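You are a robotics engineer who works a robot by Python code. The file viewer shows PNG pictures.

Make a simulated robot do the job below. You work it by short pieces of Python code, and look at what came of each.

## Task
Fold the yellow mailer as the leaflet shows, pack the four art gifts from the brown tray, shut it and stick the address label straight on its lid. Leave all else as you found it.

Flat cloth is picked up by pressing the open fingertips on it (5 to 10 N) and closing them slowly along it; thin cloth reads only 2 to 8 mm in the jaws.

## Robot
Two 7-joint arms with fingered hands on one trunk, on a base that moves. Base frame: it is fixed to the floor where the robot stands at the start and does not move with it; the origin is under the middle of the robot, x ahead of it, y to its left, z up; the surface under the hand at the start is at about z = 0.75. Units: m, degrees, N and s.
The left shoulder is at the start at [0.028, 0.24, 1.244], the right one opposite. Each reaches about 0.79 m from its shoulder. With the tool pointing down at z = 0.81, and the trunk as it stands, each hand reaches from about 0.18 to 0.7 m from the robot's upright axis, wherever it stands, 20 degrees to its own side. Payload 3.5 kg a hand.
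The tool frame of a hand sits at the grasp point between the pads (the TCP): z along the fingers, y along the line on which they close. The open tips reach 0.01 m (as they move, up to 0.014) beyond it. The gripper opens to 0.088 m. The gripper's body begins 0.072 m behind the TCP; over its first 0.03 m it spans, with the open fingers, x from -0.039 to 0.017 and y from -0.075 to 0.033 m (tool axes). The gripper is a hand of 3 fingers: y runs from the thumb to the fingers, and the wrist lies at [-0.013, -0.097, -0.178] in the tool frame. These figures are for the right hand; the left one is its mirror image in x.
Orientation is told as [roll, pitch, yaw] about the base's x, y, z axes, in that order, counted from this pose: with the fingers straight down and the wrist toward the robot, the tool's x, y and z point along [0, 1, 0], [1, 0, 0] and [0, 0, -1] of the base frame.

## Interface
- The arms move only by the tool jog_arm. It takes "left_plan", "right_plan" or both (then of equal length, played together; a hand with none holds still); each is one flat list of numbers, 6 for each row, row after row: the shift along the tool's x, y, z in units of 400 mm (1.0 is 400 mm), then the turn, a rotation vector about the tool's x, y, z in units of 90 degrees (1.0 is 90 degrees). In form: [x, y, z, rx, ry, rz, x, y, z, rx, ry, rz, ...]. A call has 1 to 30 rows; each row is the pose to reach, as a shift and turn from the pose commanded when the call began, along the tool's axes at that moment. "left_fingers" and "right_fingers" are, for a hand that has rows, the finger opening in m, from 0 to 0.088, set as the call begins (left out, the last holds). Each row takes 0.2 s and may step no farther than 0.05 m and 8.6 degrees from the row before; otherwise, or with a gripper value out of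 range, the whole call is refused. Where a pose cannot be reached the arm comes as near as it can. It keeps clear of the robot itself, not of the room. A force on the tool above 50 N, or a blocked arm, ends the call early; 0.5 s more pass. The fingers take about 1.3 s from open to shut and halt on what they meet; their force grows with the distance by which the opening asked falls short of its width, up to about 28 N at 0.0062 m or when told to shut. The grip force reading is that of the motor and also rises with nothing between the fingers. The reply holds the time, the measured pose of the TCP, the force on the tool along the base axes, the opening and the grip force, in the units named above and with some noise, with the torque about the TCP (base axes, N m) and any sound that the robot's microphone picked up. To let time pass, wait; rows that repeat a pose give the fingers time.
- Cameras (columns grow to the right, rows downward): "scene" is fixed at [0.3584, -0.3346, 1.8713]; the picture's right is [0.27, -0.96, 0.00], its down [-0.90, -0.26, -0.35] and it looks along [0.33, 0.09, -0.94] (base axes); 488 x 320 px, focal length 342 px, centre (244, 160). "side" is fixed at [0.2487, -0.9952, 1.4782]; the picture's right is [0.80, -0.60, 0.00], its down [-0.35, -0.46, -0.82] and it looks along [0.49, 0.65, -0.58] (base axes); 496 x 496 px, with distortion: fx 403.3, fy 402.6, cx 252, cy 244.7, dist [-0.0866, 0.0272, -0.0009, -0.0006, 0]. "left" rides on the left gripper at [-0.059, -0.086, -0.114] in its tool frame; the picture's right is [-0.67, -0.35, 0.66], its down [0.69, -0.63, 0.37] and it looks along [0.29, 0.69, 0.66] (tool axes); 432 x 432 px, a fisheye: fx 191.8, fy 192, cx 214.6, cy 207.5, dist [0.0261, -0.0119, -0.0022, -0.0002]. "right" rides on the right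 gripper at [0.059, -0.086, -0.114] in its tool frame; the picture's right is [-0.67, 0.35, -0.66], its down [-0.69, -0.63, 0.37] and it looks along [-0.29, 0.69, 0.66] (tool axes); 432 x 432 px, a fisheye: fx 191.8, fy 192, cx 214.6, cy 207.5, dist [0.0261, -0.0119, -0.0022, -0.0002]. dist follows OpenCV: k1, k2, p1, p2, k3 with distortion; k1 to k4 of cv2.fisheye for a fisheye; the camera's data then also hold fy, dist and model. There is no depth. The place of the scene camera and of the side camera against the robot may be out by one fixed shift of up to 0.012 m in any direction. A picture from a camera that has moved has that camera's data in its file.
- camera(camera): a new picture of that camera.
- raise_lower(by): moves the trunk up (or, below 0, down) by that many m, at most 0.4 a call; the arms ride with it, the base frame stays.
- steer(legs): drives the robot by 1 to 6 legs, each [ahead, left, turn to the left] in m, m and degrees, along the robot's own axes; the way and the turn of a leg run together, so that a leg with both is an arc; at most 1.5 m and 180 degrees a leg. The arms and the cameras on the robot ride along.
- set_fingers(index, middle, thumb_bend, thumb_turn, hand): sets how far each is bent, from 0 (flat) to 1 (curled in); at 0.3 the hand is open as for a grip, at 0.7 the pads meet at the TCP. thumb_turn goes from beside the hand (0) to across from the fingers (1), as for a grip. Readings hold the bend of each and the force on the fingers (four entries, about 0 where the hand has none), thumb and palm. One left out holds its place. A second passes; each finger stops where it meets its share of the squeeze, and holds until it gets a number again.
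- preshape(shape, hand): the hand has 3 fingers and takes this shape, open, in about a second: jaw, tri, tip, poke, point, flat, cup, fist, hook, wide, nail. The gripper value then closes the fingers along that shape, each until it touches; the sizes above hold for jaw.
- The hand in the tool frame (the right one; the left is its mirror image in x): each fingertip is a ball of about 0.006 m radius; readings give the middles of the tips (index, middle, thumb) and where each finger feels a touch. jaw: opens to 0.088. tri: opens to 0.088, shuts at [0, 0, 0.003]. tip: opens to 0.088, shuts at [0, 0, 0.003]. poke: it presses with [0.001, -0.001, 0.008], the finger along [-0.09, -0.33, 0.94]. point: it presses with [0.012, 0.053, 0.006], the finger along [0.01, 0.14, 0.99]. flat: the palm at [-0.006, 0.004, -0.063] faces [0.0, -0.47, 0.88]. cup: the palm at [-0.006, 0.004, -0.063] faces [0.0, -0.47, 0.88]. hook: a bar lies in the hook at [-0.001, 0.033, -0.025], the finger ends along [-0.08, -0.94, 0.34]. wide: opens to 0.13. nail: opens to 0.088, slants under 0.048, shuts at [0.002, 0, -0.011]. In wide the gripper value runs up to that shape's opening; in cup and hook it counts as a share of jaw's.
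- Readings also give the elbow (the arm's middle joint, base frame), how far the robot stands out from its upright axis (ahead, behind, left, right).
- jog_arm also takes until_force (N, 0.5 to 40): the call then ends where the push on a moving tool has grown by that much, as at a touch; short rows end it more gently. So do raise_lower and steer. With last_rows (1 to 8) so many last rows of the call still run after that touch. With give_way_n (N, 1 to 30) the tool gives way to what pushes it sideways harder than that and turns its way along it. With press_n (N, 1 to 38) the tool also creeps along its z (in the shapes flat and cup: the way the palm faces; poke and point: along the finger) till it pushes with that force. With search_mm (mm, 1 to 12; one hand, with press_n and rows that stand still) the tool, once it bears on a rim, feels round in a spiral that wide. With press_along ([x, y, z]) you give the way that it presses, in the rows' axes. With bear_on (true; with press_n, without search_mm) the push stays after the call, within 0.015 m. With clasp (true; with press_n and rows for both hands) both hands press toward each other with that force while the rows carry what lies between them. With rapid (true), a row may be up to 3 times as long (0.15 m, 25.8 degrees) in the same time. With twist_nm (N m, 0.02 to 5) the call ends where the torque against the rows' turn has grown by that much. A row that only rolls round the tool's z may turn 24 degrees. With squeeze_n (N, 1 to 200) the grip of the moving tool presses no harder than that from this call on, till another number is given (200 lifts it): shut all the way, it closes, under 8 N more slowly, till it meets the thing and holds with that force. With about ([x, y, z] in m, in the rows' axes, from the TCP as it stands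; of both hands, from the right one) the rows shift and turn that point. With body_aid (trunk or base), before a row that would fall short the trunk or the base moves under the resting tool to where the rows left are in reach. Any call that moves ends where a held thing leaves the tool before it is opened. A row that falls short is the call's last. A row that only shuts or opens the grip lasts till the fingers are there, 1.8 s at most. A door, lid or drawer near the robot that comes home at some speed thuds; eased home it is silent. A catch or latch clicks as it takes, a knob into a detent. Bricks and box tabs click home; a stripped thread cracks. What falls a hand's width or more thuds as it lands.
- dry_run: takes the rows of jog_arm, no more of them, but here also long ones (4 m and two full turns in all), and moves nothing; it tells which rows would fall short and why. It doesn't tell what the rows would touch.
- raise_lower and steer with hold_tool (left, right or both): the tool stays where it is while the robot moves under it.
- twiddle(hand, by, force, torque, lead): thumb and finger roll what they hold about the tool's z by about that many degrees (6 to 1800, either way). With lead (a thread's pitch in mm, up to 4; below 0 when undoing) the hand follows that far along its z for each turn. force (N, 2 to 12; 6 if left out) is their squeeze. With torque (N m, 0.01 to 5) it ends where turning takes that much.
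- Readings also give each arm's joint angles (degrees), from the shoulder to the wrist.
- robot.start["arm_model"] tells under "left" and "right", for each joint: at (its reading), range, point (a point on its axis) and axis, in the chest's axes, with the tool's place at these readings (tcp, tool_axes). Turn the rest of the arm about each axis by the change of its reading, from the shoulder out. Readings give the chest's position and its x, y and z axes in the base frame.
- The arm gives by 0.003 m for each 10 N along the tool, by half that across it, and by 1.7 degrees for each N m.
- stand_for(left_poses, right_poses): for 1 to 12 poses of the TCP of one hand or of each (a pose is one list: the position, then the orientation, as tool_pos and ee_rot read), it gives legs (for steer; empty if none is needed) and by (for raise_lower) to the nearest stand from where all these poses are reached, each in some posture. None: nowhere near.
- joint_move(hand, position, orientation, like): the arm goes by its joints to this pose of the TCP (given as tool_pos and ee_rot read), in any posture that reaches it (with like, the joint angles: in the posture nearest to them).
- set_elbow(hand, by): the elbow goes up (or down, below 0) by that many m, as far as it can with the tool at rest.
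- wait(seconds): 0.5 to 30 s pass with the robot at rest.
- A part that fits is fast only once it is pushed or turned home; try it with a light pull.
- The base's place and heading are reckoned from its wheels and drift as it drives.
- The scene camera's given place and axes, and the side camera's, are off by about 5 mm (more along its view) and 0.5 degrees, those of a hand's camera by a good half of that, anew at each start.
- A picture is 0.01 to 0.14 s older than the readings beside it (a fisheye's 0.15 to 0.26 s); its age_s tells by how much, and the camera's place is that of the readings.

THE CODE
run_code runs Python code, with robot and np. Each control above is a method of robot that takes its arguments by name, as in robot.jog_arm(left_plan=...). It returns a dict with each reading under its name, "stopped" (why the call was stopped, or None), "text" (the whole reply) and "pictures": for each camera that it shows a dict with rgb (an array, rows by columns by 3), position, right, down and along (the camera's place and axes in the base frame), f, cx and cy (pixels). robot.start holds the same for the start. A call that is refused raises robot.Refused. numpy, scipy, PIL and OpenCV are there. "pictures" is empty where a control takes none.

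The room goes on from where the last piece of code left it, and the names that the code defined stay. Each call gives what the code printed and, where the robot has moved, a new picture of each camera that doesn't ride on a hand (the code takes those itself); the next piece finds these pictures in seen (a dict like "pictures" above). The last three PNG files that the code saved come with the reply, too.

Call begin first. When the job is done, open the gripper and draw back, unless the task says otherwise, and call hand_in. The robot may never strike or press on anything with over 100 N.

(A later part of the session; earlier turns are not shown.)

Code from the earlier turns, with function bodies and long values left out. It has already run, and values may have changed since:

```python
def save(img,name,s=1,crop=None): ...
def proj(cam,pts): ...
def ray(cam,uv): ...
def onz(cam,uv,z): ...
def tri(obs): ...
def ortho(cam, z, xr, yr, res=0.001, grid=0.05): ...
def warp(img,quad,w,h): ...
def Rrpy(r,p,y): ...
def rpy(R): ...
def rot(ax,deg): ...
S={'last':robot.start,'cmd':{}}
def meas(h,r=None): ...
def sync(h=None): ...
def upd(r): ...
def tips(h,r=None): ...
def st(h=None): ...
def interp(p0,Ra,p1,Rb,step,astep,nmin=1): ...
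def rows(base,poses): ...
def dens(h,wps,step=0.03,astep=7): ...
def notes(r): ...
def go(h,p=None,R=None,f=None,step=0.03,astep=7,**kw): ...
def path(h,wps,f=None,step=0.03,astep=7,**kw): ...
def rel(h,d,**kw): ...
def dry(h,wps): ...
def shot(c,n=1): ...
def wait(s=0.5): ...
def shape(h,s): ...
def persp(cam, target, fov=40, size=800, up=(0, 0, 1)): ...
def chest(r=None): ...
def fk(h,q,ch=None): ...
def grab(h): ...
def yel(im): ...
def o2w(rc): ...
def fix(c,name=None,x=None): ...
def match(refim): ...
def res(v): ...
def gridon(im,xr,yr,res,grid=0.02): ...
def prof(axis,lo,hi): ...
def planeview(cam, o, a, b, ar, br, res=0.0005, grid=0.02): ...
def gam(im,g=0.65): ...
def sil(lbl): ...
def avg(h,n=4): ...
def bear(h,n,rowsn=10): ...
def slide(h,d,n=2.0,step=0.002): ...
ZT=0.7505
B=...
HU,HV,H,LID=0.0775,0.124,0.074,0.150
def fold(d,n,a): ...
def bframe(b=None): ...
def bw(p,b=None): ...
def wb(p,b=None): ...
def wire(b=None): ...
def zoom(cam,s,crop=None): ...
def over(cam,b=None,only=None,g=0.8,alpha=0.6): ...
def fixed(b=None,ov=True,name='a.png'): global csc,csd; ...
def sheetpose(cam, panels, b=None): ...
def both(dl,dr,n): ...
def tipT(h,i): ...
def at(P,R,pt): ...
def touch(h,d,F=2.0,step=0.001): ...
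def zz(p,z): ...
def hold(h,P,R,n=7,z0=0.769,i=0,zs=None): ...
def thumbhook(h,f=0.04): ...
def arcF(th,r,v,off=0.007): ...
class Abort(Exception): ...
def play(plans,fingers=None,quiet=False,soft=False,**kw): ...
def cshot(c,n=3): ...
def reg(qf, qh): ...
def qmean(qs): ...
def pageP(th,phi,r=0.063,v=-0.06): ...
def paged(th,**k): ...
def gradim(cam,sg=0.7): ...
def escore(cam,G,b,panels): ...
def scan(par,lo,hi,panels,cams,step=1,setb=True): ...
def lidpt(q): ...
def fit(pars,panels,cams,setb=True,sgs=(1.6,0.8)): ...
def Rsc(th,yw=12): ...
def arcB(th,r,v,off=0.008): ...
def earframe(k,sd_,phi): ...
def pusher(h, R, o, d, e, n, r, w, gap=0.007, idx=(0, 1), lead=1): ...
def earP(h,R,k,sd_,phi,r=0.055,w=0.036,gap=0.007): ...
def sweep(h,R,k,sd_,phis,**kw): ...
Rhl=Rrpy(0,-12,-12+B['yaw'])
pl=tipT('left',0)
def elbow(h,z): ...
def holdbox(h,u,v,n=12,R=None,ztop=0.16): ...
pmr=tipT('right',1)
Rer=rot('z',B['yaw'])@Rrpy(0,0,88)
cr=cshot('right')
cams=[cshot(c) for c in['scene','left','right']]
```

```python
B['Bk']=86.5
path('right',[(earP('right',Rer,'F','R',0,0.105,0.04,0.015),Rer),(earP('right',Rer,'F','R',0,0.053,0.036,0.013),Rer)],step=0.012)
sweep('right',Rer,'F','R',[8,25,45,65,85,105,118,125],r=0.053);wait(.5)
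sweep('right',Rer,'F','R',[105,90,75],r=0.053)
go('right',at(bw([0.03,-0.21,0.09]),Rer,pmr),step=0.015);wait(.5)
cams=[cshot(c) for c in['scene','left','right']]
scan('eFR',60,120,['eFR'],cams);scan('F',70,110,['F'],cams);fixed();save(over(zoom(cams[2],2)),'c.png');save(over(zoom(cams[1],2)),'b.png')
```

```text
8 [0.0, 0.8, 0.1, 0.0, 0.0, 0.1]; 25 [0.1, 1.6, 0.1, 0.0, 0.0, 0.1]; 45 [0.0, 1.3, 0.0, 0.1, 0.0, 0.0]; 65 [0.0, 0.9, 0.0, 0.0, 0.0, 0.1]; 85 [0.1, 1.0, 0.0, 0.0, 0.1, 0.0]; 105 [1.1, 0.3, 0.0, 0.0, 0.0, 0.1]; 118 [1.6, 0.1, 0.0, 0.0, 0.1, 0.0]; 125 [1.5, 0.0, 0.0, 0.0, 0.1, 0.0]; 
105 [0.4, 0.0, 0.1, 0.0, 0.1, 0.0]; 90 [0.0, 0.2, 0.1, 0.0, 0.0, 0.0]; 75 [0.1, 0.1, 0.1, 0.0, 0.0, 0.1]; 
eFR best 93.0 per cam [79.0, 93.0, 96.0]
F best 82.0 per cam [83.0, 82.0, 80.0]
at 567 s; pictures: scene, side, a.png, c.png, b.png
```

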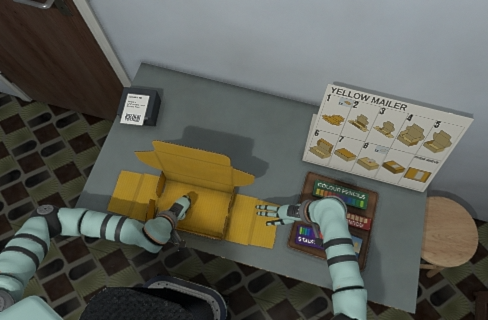

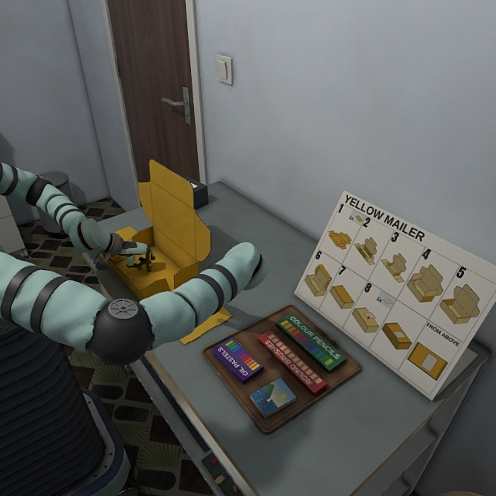

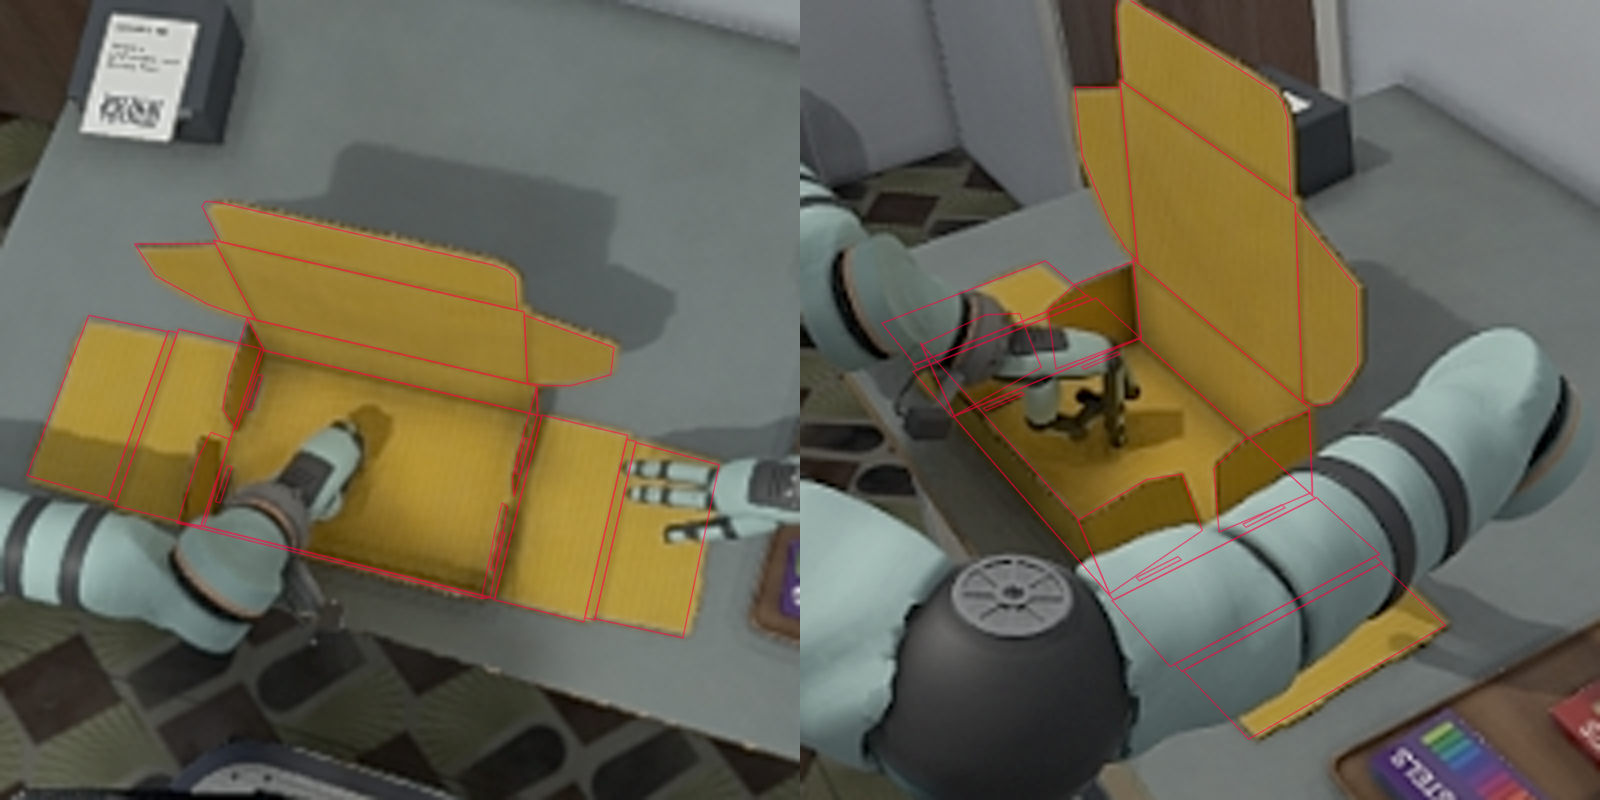

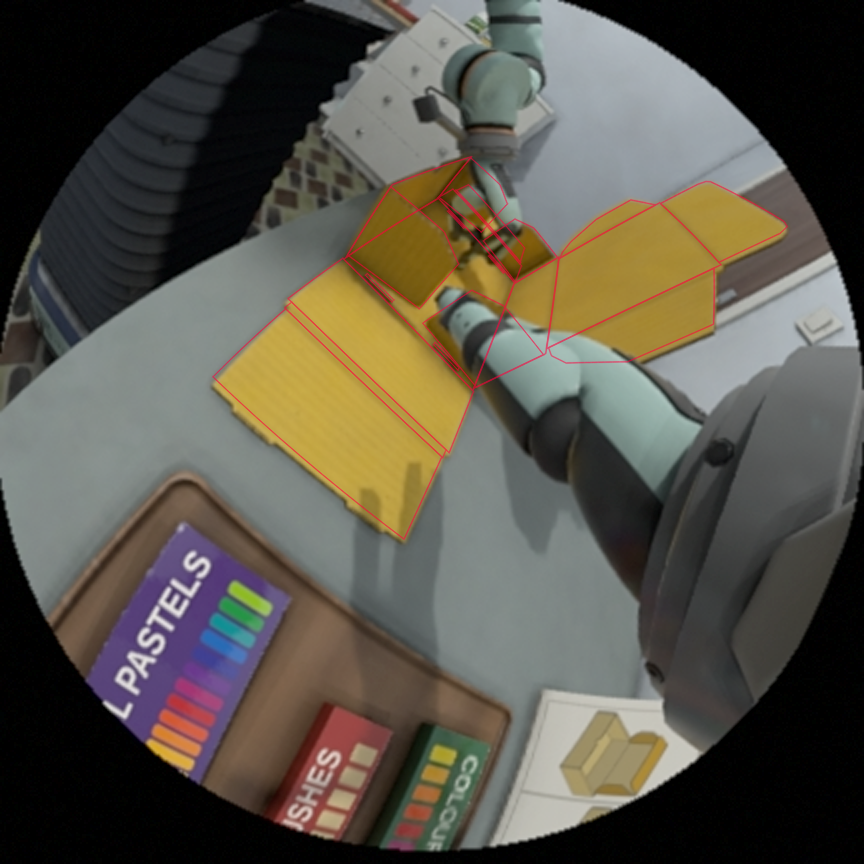

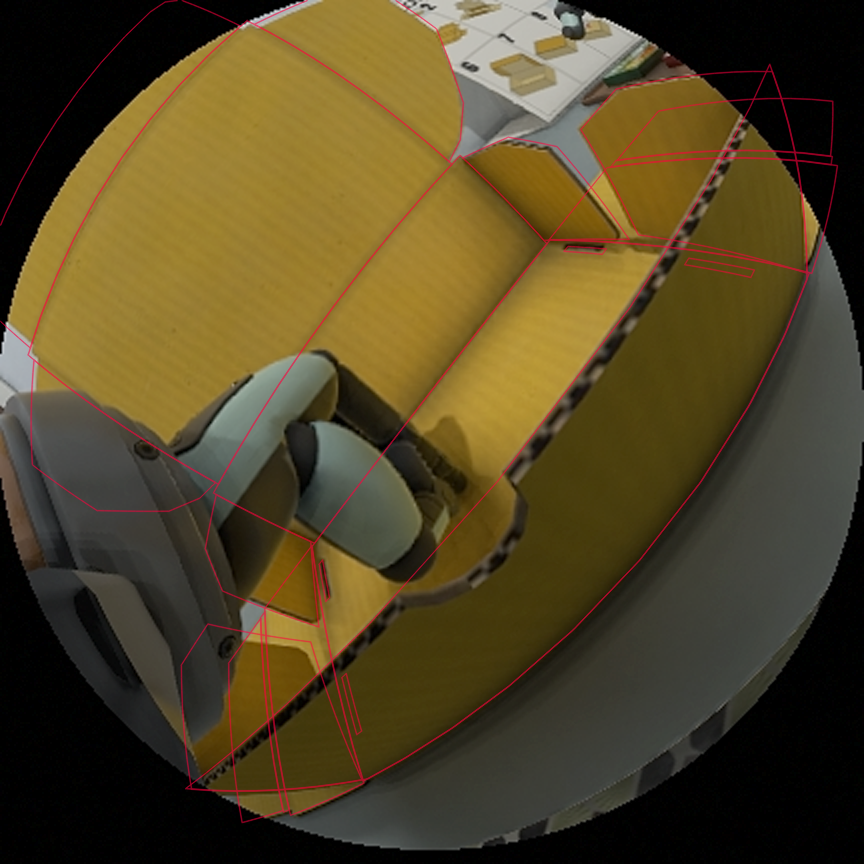

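```python
B.update(eFR=93,F=82)
go('right',[0.55,-0.40,0.95],Rrpy(0,0,30),step=0.02,astep=6)
shape('right','jaw');go('right',f=0.088)
psr=np.array([-0.002,0.05,0.003])
Rs=rot('z',B['yaw'])@Rrpy(90,90,0)
go('right',[0.53,-0.40,0.97],Rrpy(70,45,0),step=0.02,astep=6);st('right')
go('right',at(bw([-0.11,-0.25,0.13]),Rs,psr),Rs,step=0.02,astep=6);st('right');print(S['last']['right_elbow'])
sync('left');rel('left',[0,0,0.008],step=0.002);rel('left',[0.004,0,0.11],step=0.015)
shape('left','jaw');go('left',f=0.04);wait(1)
cams=[cshot(c) for c in['scene','side','left']]
fit(['x','y','yaw'],['iL','sL','iR','sR','eBL','eBR'],cams,sgs=(1.0,));fixed();st()
```

```text
R p [0.5291, -0.3954, 0.9711] rot [70.1, 45.0, 0.3] F [-0.6, 0.2, -0.3] w 0.0833 ff [0.1, 0.0, 0.0, 0.0, 0.0, 0.0] q [42, 96, -50, 103, 164, -57, 55]
R p [0.4629, -0.3645, 0.9318] rot [-167.4, 89.8, 105.5] F [0.2, -0.5, -0.9] w 0.0833 ff [0.1, 0.0, 0.0, 0.0, 0.1, 0.0] q [28, 94, -43, 111, 164, -66, 101]
[0.2144, -0.6379, 1.1489]
fit {'x': 0.5615, 'y': -0.1149, 'yaw': 3.6}
L p [0.5597, -0.0943, 0.8737] rot [0.4, -12.3, -9.1] F [-0.2, -0.5, -0.1] w 0.0394 ff [0.1, 0.1, 0.0, 0.0, 0.1, 0.0] q [57, 30, -61, 119, 47, -112, 109]
R p [0.4625, -0.3647, 0.9325] rot [152.4, 90.0, 65.4] F [-0.4, 0.4, -0.9] w 0.0833 ff [0.0, 0.0, 0.0, 0.0, 0.0, 0.0] q [28, 95, -43, 111, 164, -66, 101]
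at 583 s; pictures: scene, side, a.png
```

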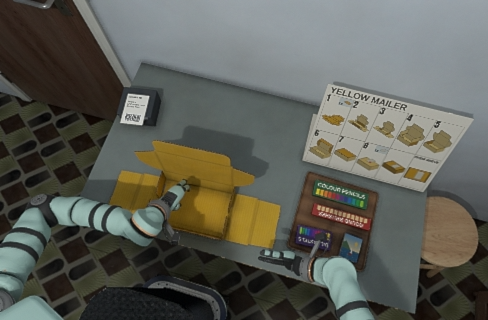

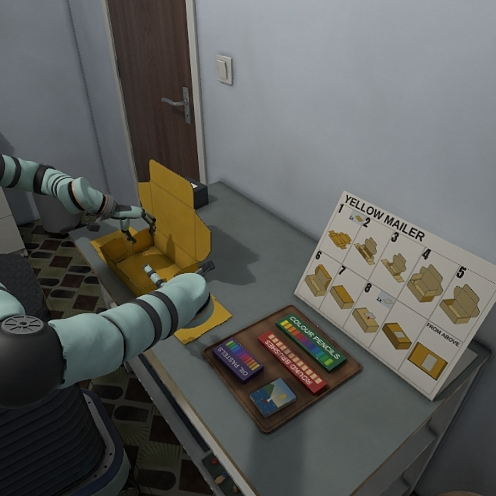

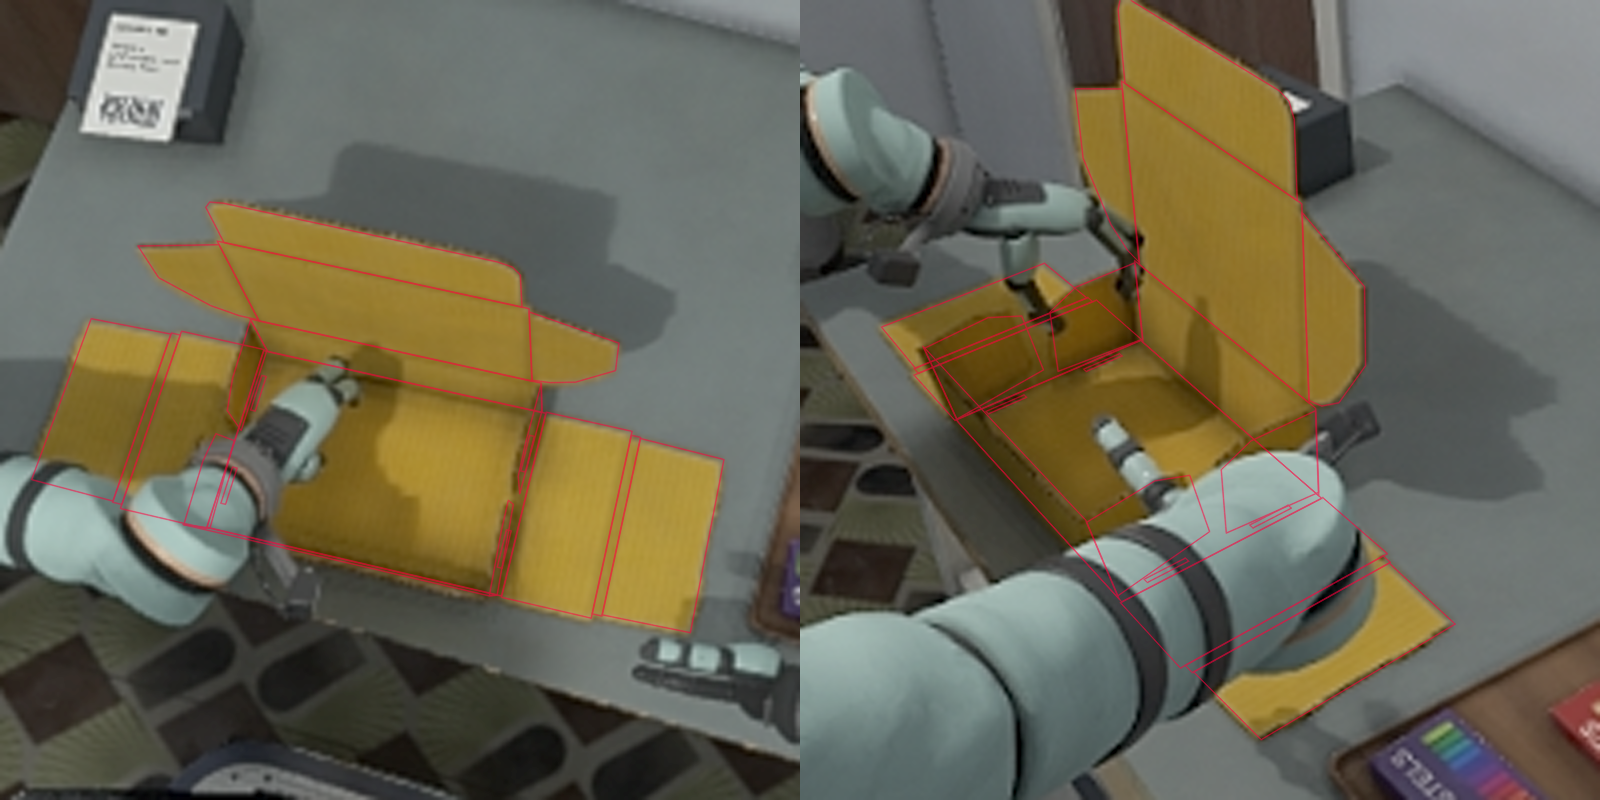

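```python
B.update(x=0.5605,y=-0.113,yaw=3.3)
def frontgrip(h,v,r=0.056):
    d,n=fold(np.array([-1.,0,0]),np.array([0,0,1.]),B['F']);R=rot('z',B['yaw'])@Rrpy(0,B['F']-90,0)
    return bw(np.array([-HU,v,0])+d*r),R
Pg,Rg=frontgrip('left',0.04)
path('left',[(Pg+[-0.005,0,0.06],Rg)],step=0.015);go('left',Pg,step=0.008);st('left')
r=play({'left':[(Pg,Rg)]*8},{'left':0.0},squeeze_n=8);st('left');print(r['left_gripper_force'],r['left_fingertips'])
def tipback(P,R,a):
    c=bw([HU,0,0]);Q=rot(bframe()[1][:,1],a);return c+Q@(P-c),Q@R
path('left',[tipback(Pg,Rg,a) for a in (3,6,9,12,15,18)],step=0.006);wait(.5);st('left')
Bp=dict(B);Bp.update(pitch=18);c=bw([HU,0,0]);o=c+rot('z',B['yaw'])@rot('y',18)@np.array([-HU,0,0]);Bp.update(x=o[0],y=o[1],z=o[2])
fixed(Bp);cr=cshot('right');save(over(zoom(cr,2),Bp),'b.png')
```

```text
L p [0.4731, -0.0769, 0.8039] rot [-0.1, -7.8, 3.0] F [0.4, -0.3, -0.3] w 0.0394 ff [0.0, 0.0, 0.0, 0.0, 0.1, 0.0] q [44, 25, -69, 124, 46, -133, 132]
L p [0.473, -0.0769, 0.8039] rot [-0.1, -7.7, 3.0] F [0.9, 0.8, 0.4] w 0.0 ff [7.5, 0.7, 0.1, 0.0, 8.2, 0.0] q [44, 25, -69, 124, 46, -133, 132]
7.7 [[-0.0051, 0.0018, 0.003], [0.0085, 0.0025, 0.0015], [-0.0001, -0.0102, 0.002]]
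L p [0.4978, -0.0761, 0.8519] rot [0.3, 10.4, 3.0] F [-0.5, -0.4, -0.8] w 0.0 ff [7.3, 0.9, 0.0, 0.0, 8.4, 0.0] q [51, 23, -51, 118, 82, -144, 132]
at 593 s; pictures: scene, side, a.png, b.png
```

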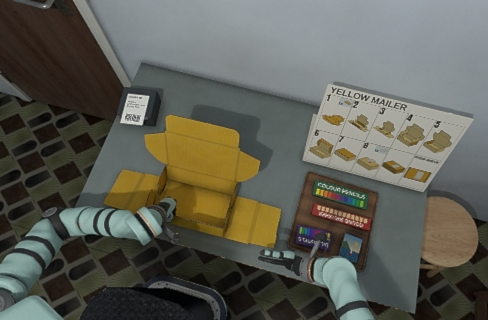

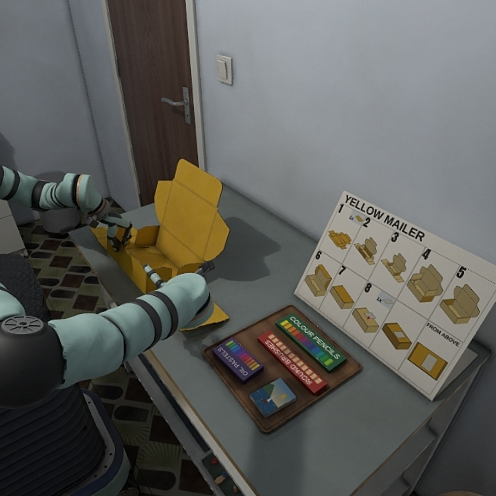

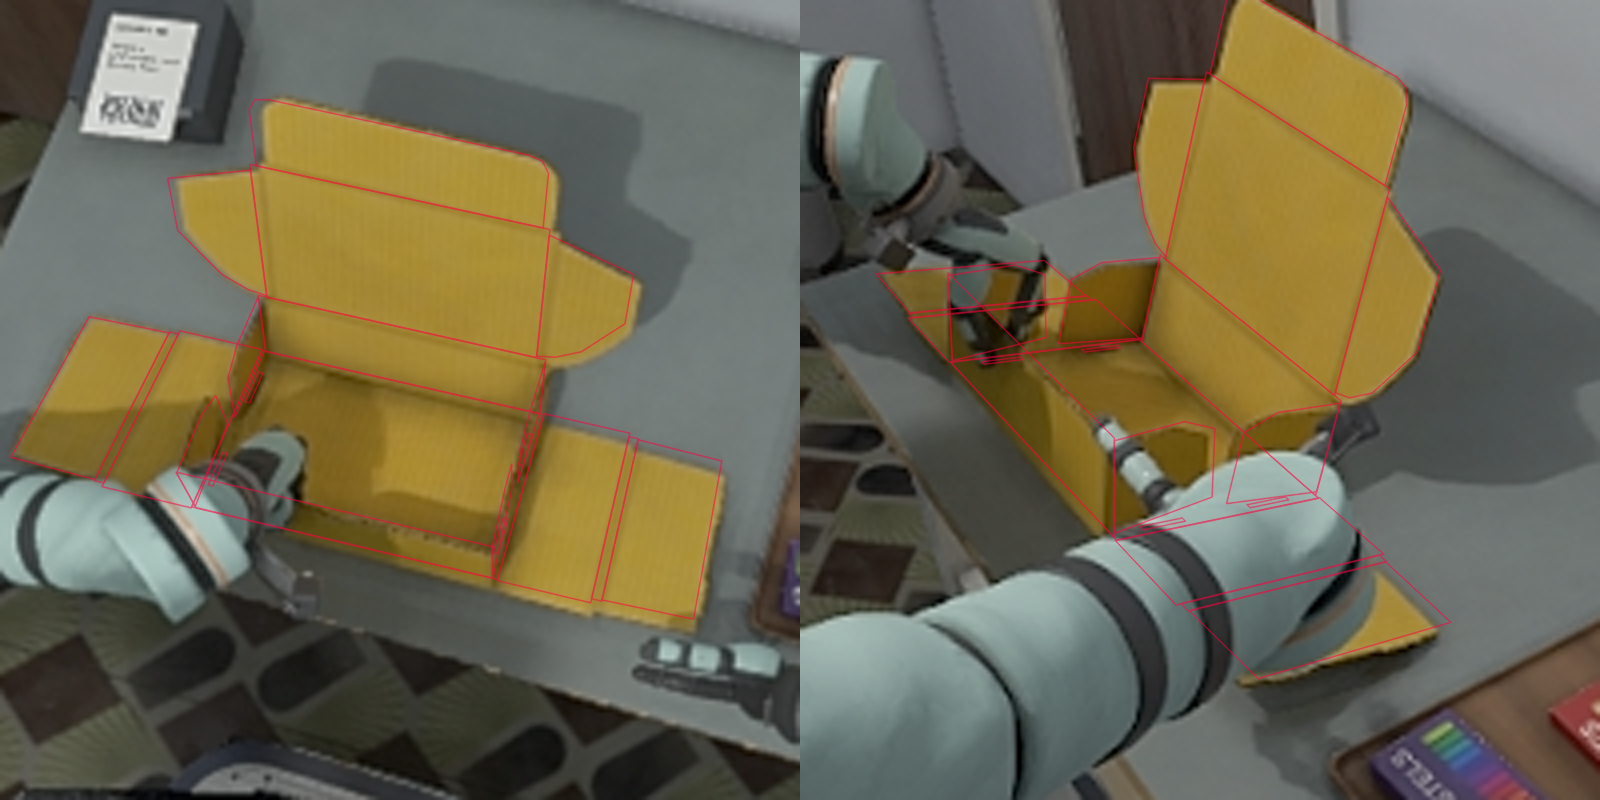

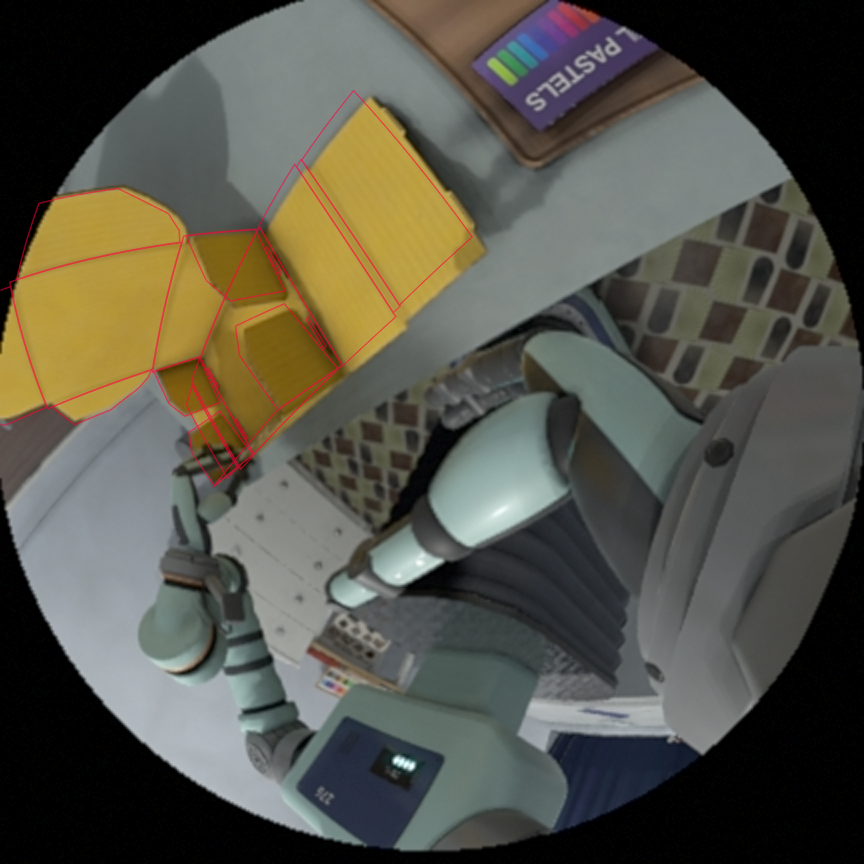

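```python
path('right',[(at(bw([-0.118,-0.252,0.05]),Rs,psr),Rs)],step=0.015)
go('right',at(bw([-0.118,-0.252,0.017]),Rs,psr),step=0.005,until_force=3);wait(.5);st('right');print(tips('right'))
go('right',at(bw([-0.052,-0.252,0.017]),Rs,psr),step=0.005,until_force=3);wait(.5);st('right')
path('left',[tipback(Pg,Rg,a) for a in (15,12,9,6,3,0.5)],step=0.005);wait(.5);st()
fixed();cr=cshot('right');save(over(zoom(cr,2)),'b.png')
```

```text
R p [0.4587, -0.3732, 0.8204] rot [151.2, 89.9, 64.3] F [-0.9, 0.1, 0.7] w 0.0833 ff [0.2, 0.1, 0.0, 0.0, 0.0, 0.0] q [24, 80, -48, 99, 155, -64, 93]
[[ 0.46375955 -0.37154857  0.77110635]
 [ 0.4492164  -0.37113336  0.770396  ]
 [ 0.45884091 -0.37286699  0.86950071]]
R p [0.5247, -0.367, 0.8203] rot [153.1, 89.9, 66.1] F [0.5, -0.2, 0.1] w 0.0833 ff [0.0, 0.1, 0.0, 0.0, 0.0, 0.0] q [34, 71, -48, 86, 154, -74, 100]
L p [0.4716, -0.0783, 0.8051] rot [0.2, -7.3, 3.0] F [0.9, 0.1, 2.6] w 0.0 ff [8.3, 1.7, 0.1, 0.0, 9.3, 0.0] q [45, 25, -68, 124, 47, -134, 133]
R p [0.5247, -0.367, 0.8201] rot [155.9, 89.9, 68.9] F [0.1, 0.9, -1.4] w 0.0839 ff [0.9, 0.0, 0.1, 0.1, 0.1, 0.0] q [34, 71, -48, 86, 154, -74, 100]
at 605 s; pictures: scene, side, a.png, b.png
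```

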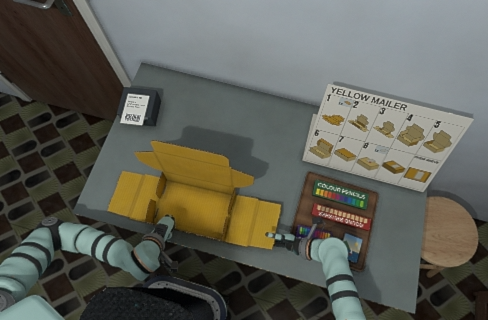

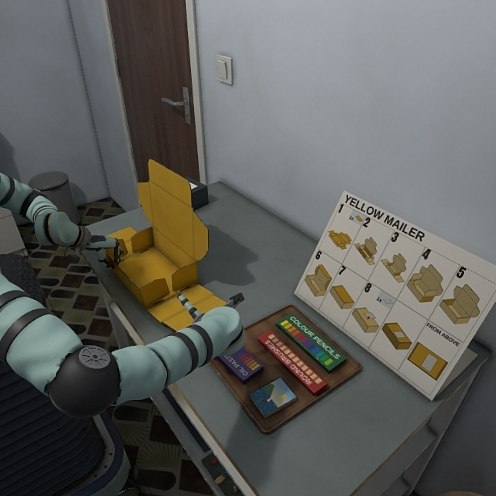

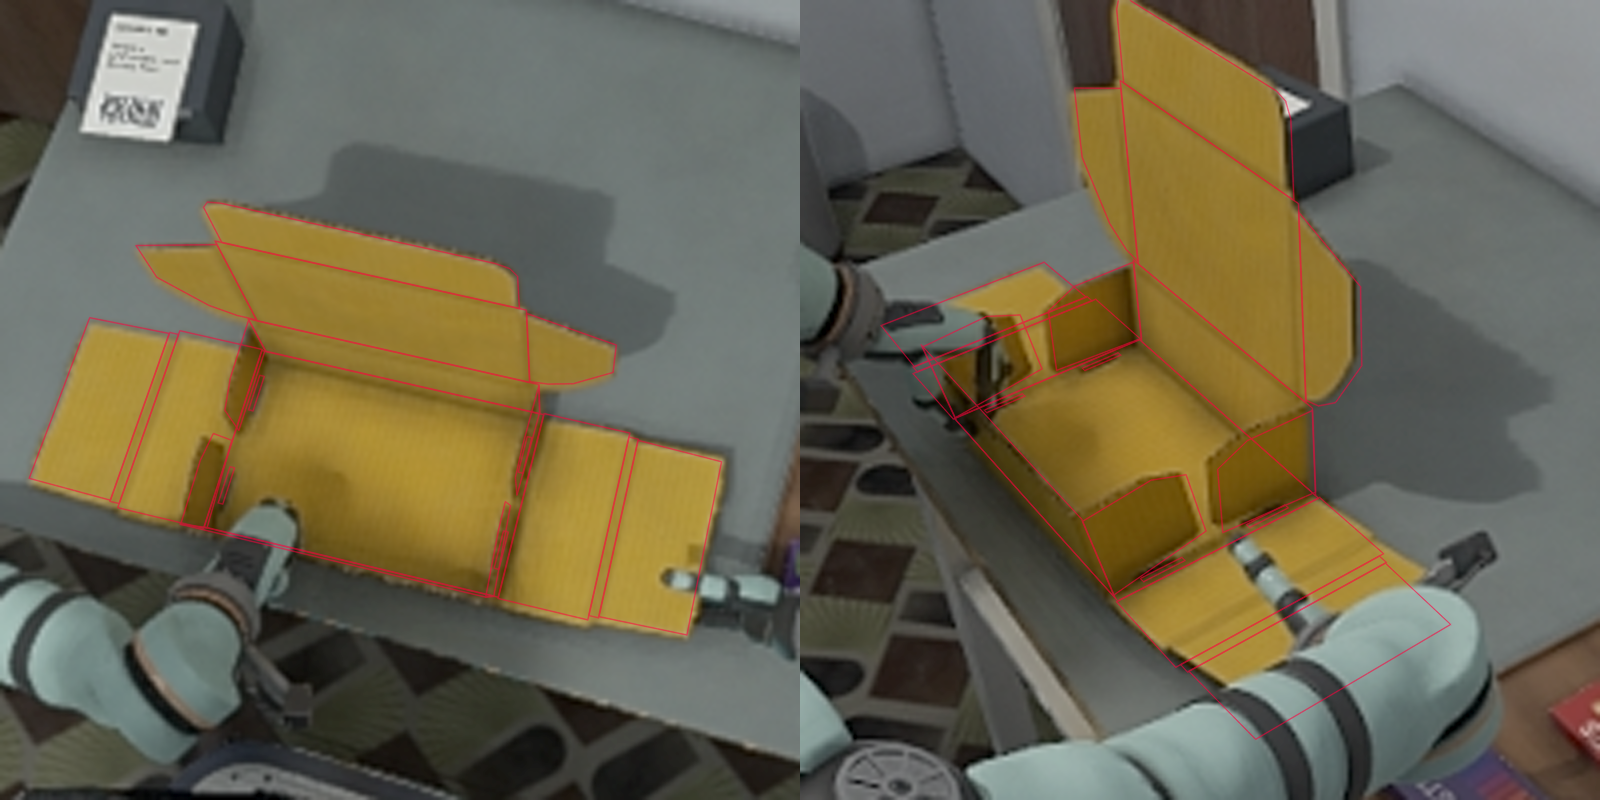

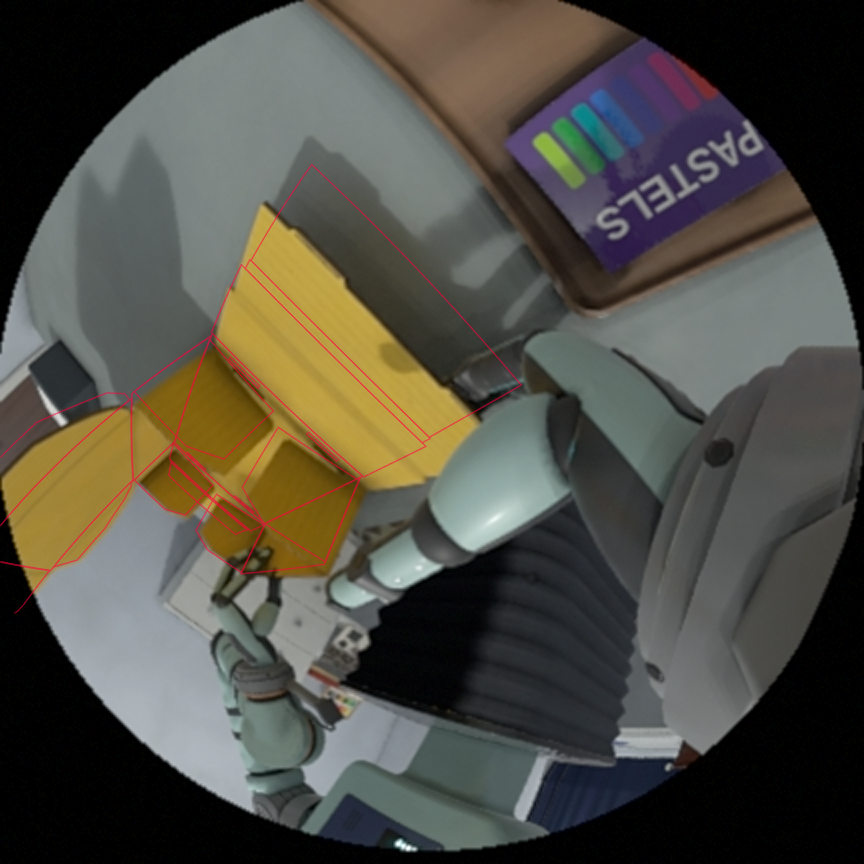

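```python
play({'left':[S['cmd']['left']]*5},{'left':0.03});rel('left',[-0.005,0,0.07],step=0.012)
shape('left','poke');wait(1)
holdbox('left',-0.005,0.012,11,ztop=0.13);wait(.5)
cams=[cshot(c) for c in['scene','side','left','right']]
B['sR']=10
fit(['x','y','yaw','sR'],['iL','sL','iR','eBL','Bk','lid','wL','wR'],cams[:2]+cams[3:],sgs=(1.2,));fixed();save(over(zoom(cams[2],2)),'b.png')
```

```text
>> stopped in row 8 (left hand): touch
hold left [-0.0166  0.0101  0.0092] [-0.4, -1.5, 10.3] [10.7, 0.1, 0.0, 0.0, 0.0, 0.1]
fit {'x': 0.5544, 'y': -0.1104, 'yaw': 3.3, 'sR': 13.4}
at 623 s; pictures: scene, side, a.png, b.png
```

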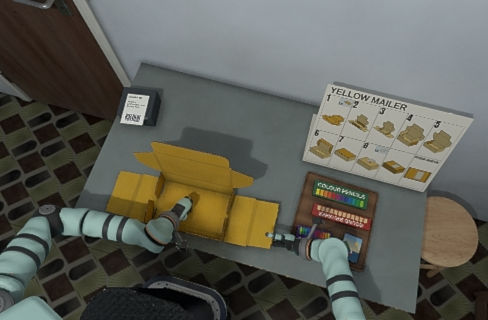

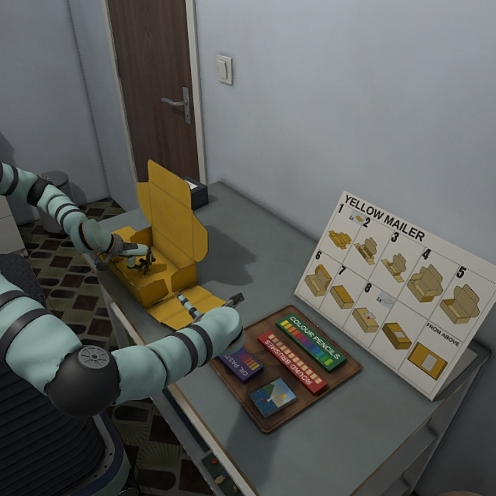

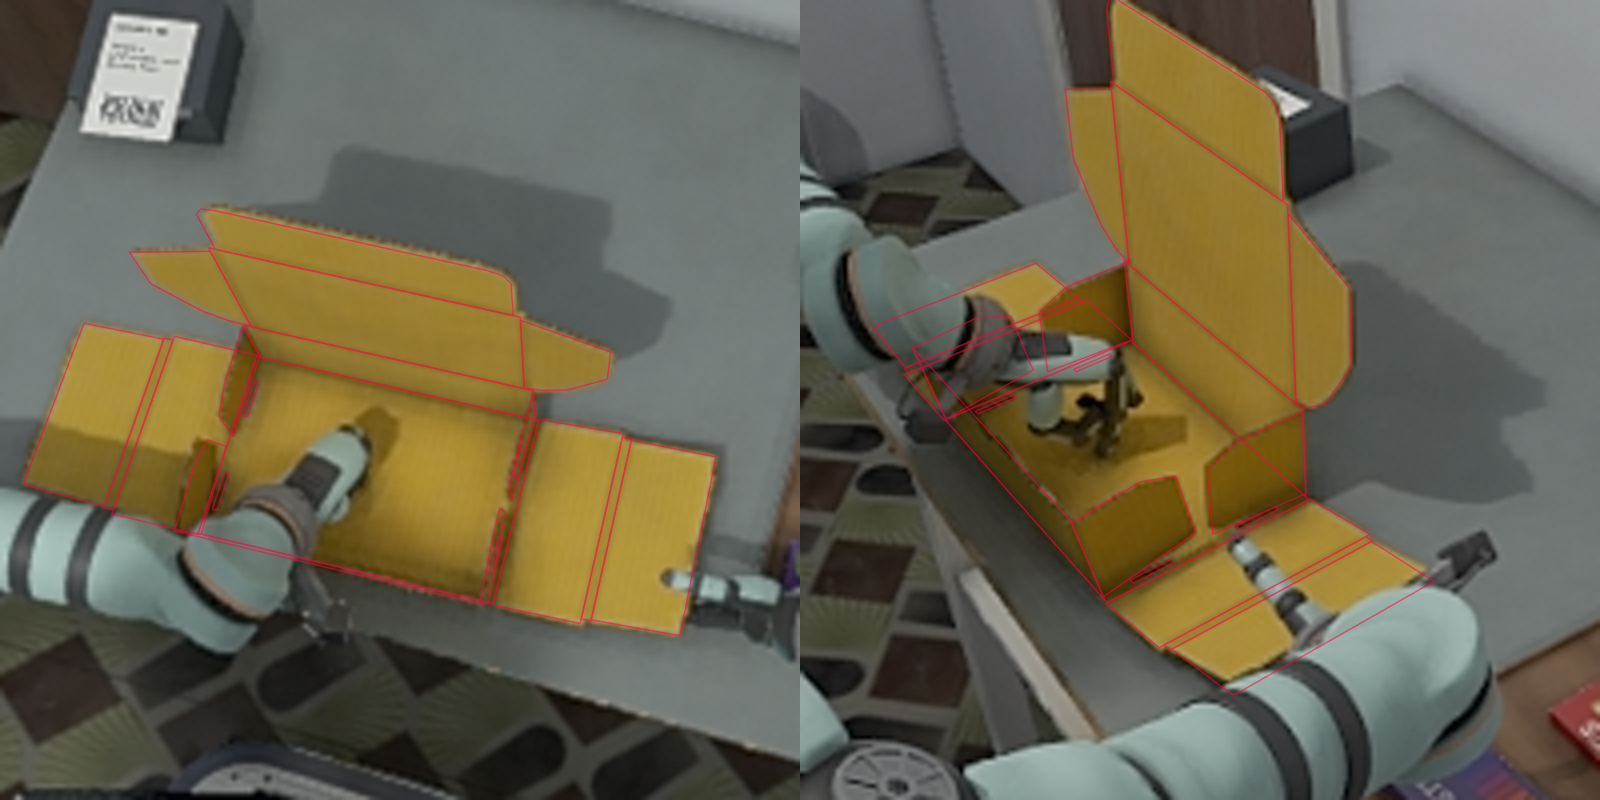

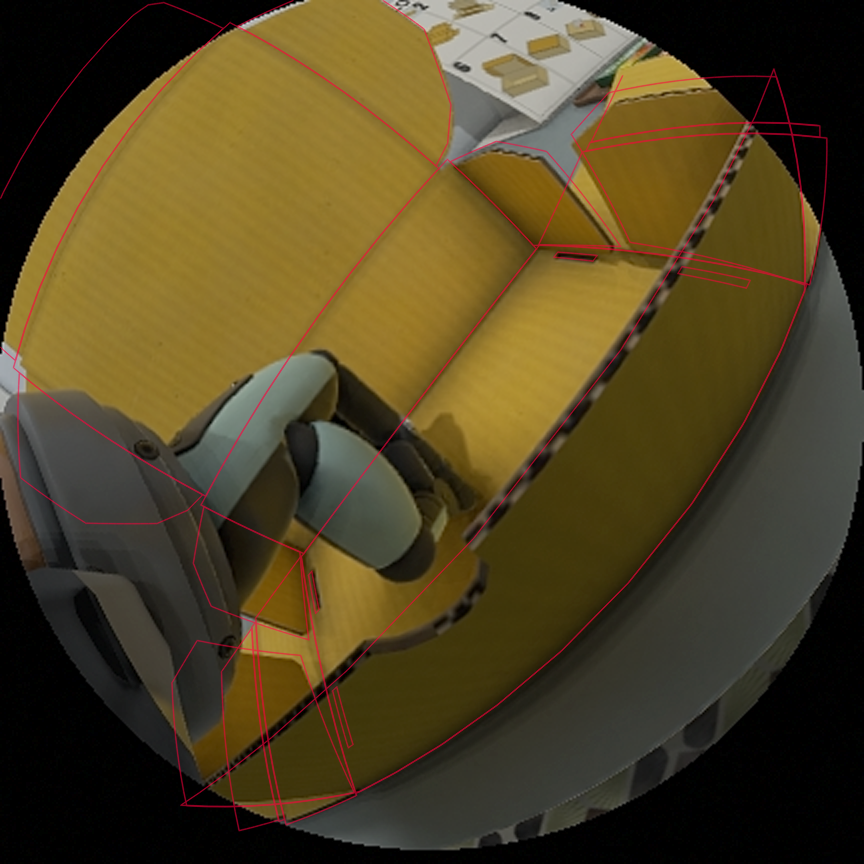

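```python
def sideP(sd_,th,r,u,off=0.007):
    s2=1 if sd_=='L' else -1;d,n=fold(np.array([0,s2,0.]),np.array([0,0,1.]),th)
    return bw(np.array([u,s2*HV,0])+d*r-n*off)
Rs=rot('z',B['yaw'])@Rrpy(90,90,0)
for th,u in [(18,-0.04),(30,-0.03),(45,-0.02),(60,-0.02),(72,-0.02),(82,-0.02)]:
    go('right',at(sideP('R',th,0.127,u),Rs,psr),Rs,step=0.007);r=S['last'];print(th,r['right_finger forces'],r['left_force'])
    if max(r['right_finger forces'])>4: break
wait(.5);B.update(sR=78,pR=5,iR=4);fixed();save(over(zoom(cshot('left'),2)),'b.png');save(over(zoom(cshot('right'),2)),'c.png')
```

```text
18 [0.9, 0.1, 0.0, 0.0, 0.0, 0.0] [0.8, -1.0, 10.4]
30 [1.2, 0.0, 0.1, 0.0, 0.1, 0.0] [0.4, -0.7, 11.3]
45 [0.8, 0.1, 0.1, 0.1, 0.0, 0.0] [0.9, -1.2, 11.9]
60 [1.0, 0.0, 0.0, 0.1, 0.1, 0.0] [0.7, -0.3, 11.9]
72 [0.9, 0.1, 0.0, 0.0, 0.0, 0.0] [-0.9, -0.2, 12.8]
82 [0.4, 0.2, 0.1, 0.0, 0.0, 0.1] [-1.1, -2.1, 11.5]
at 636 s; pictures: scene, side, a.png, b.png, c.png
```

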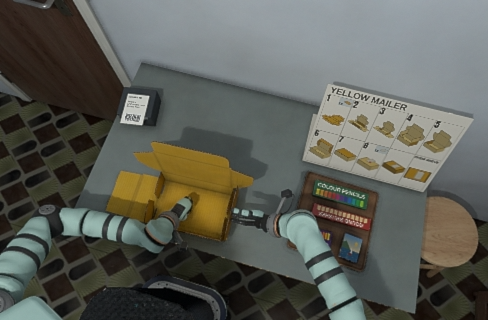

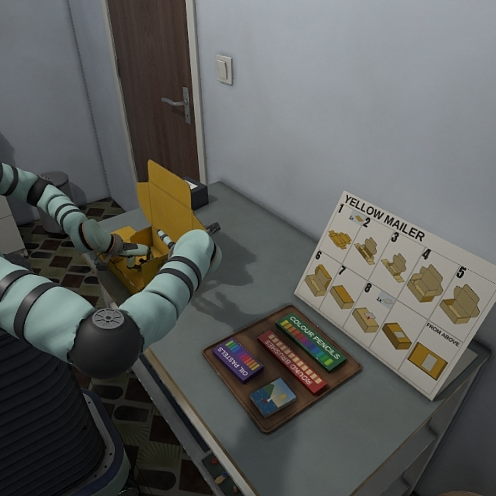

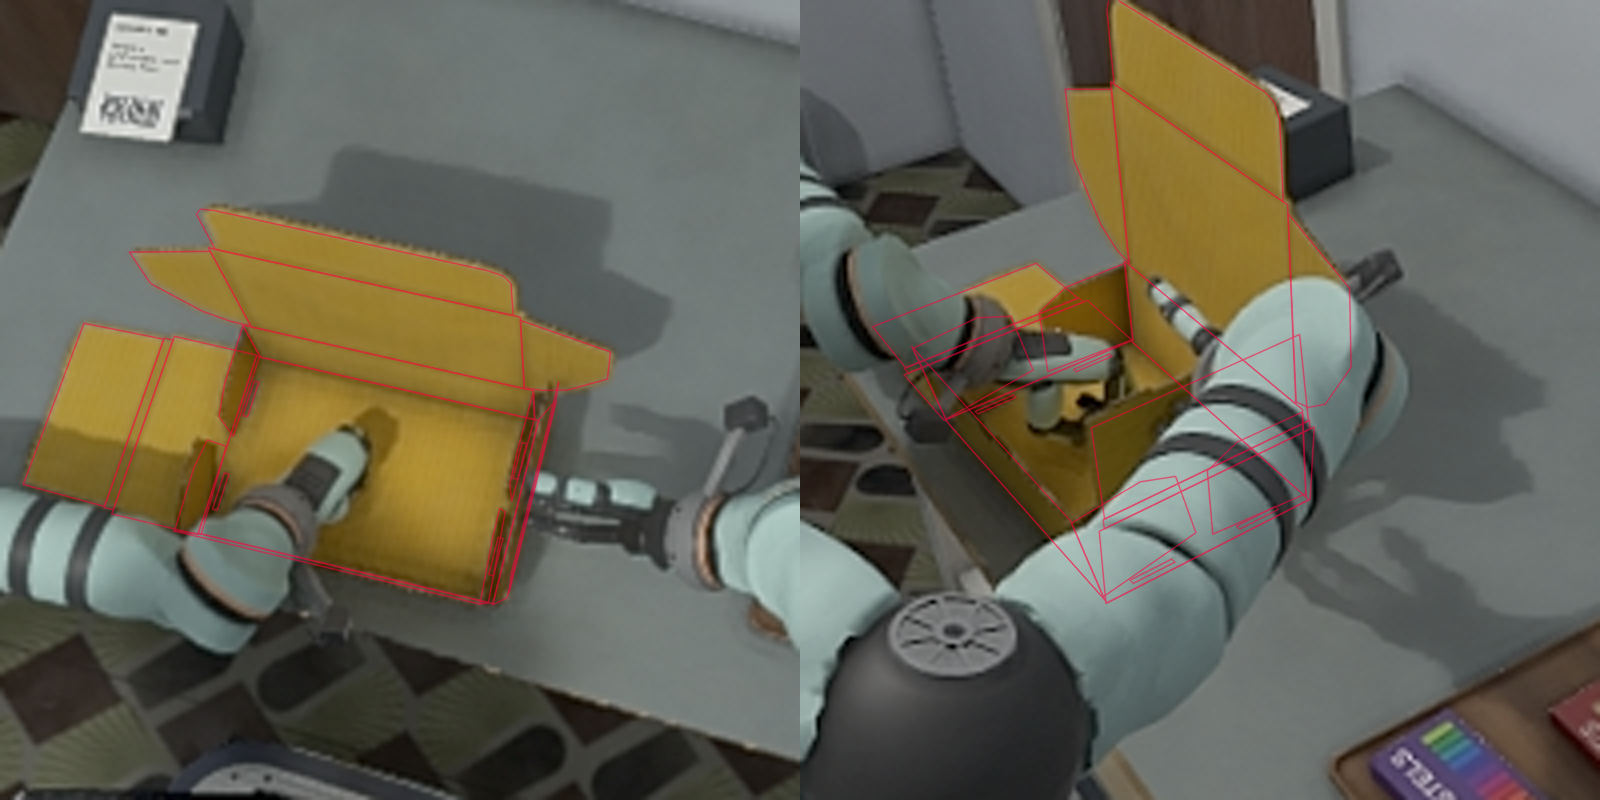

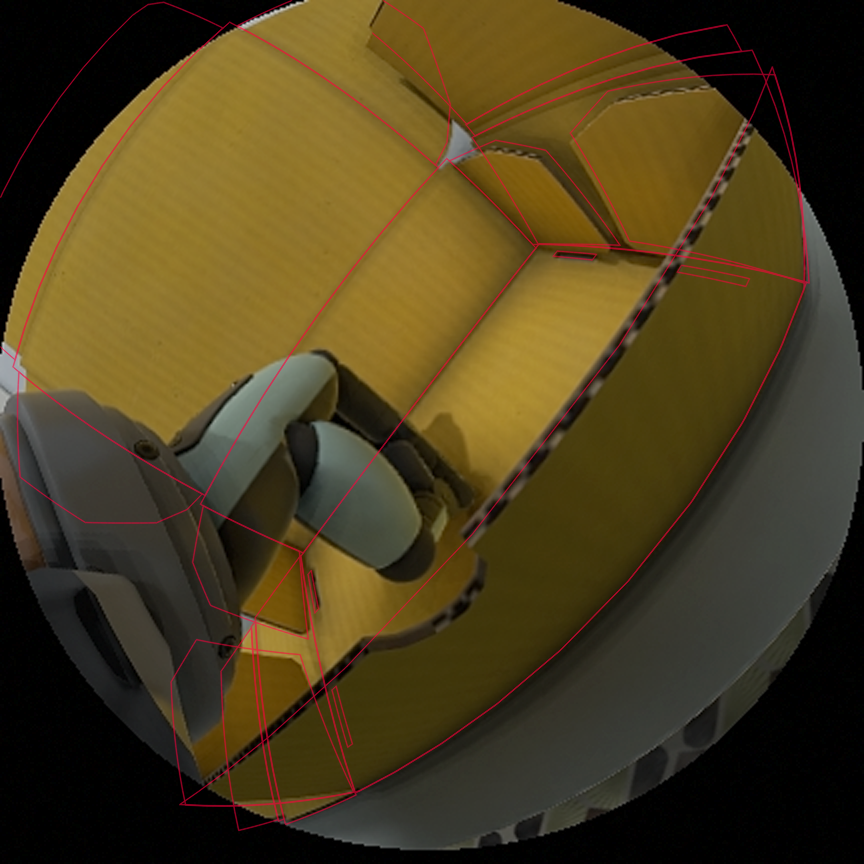

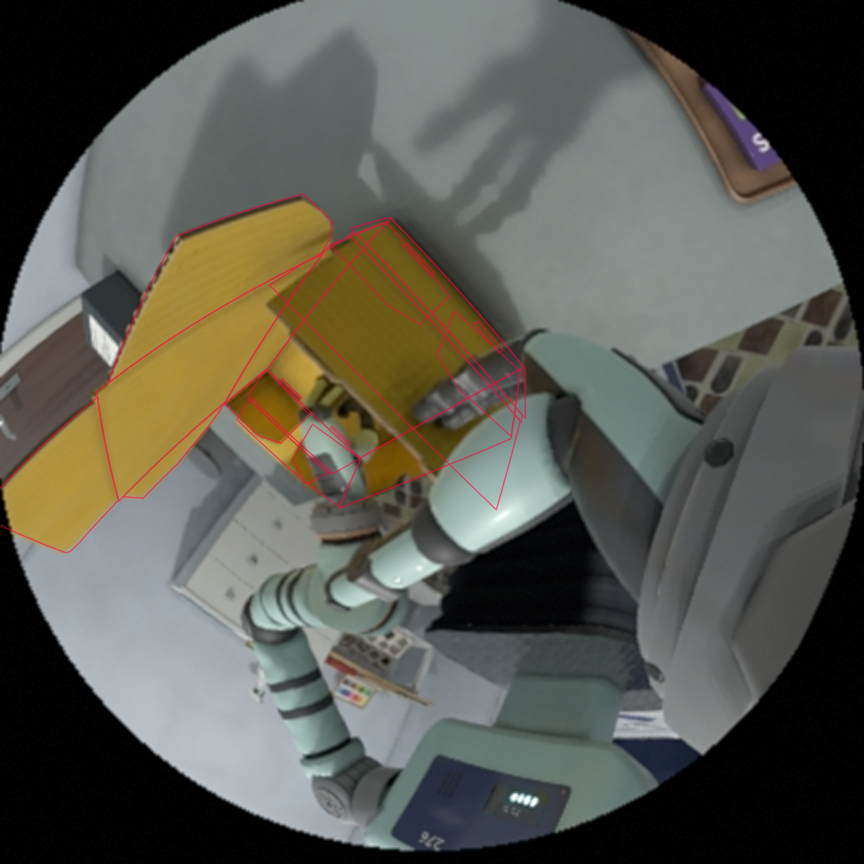

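```python
for th in [88,93,97]:
    go('right',at(sideP('R',th,0.125,-0.02),Rs,psr),Rs,step=0.005);r=wait(.5);print(th,r['right_finger forces'],r['left_force'])
B.update(sR=90,pR=8,iR=7);save(over(zoom(cshot('left'),2)),'b.png')
for th in [85,72,60,48]:
    go('right',at(sideP('R',th,0.127,-0.02),Rs,psr),Rs,step=0.007);r=wait(.5);print(th,r['right_finger forces'])
rel('right',bframe()[1]@np.array([0,-0.05,0.0]),step=0.01);wait(.5)
B.update(pR=2,iR=2);cams=[cshot(c) for c in['scene','side','left','right']]
scan('sR',40,90,['iR','sR'],cams);fixed();save(over(zoom(cams[3],2)),'c.png')
```

```text
88 [0.0, 0.8, 0.0, 0.0, 0.1, 0.0] [-1.9, -1.9, 10.0]
93 [0.0, 1.0, 0.0, 0.0, 0.1, 0.0] [-1.1, -1.7, 10.1]
97 [0.0, 1.9, 0.1, 0.1, 0.1, 0.1] [-0.5, -0.9, 10.8]
85 [0.1, 0.4, 0.0, 0.0, 0.1, 0.1]
72 [0.1, 0.0, 0.0, 0.1, 0.0, 0.0]
60 [0.0, 0.0, 0.0, 0.0, 0.0, 0.0]
48 [0.1, 0.0, 0.0, 0.1, 0.1, 0.0]
sR best 65.0 per cam [83.0, 40.0, 65.0, 64.0]
at 652 s; pictures: scene, side, b.png, a.png, c.png
```

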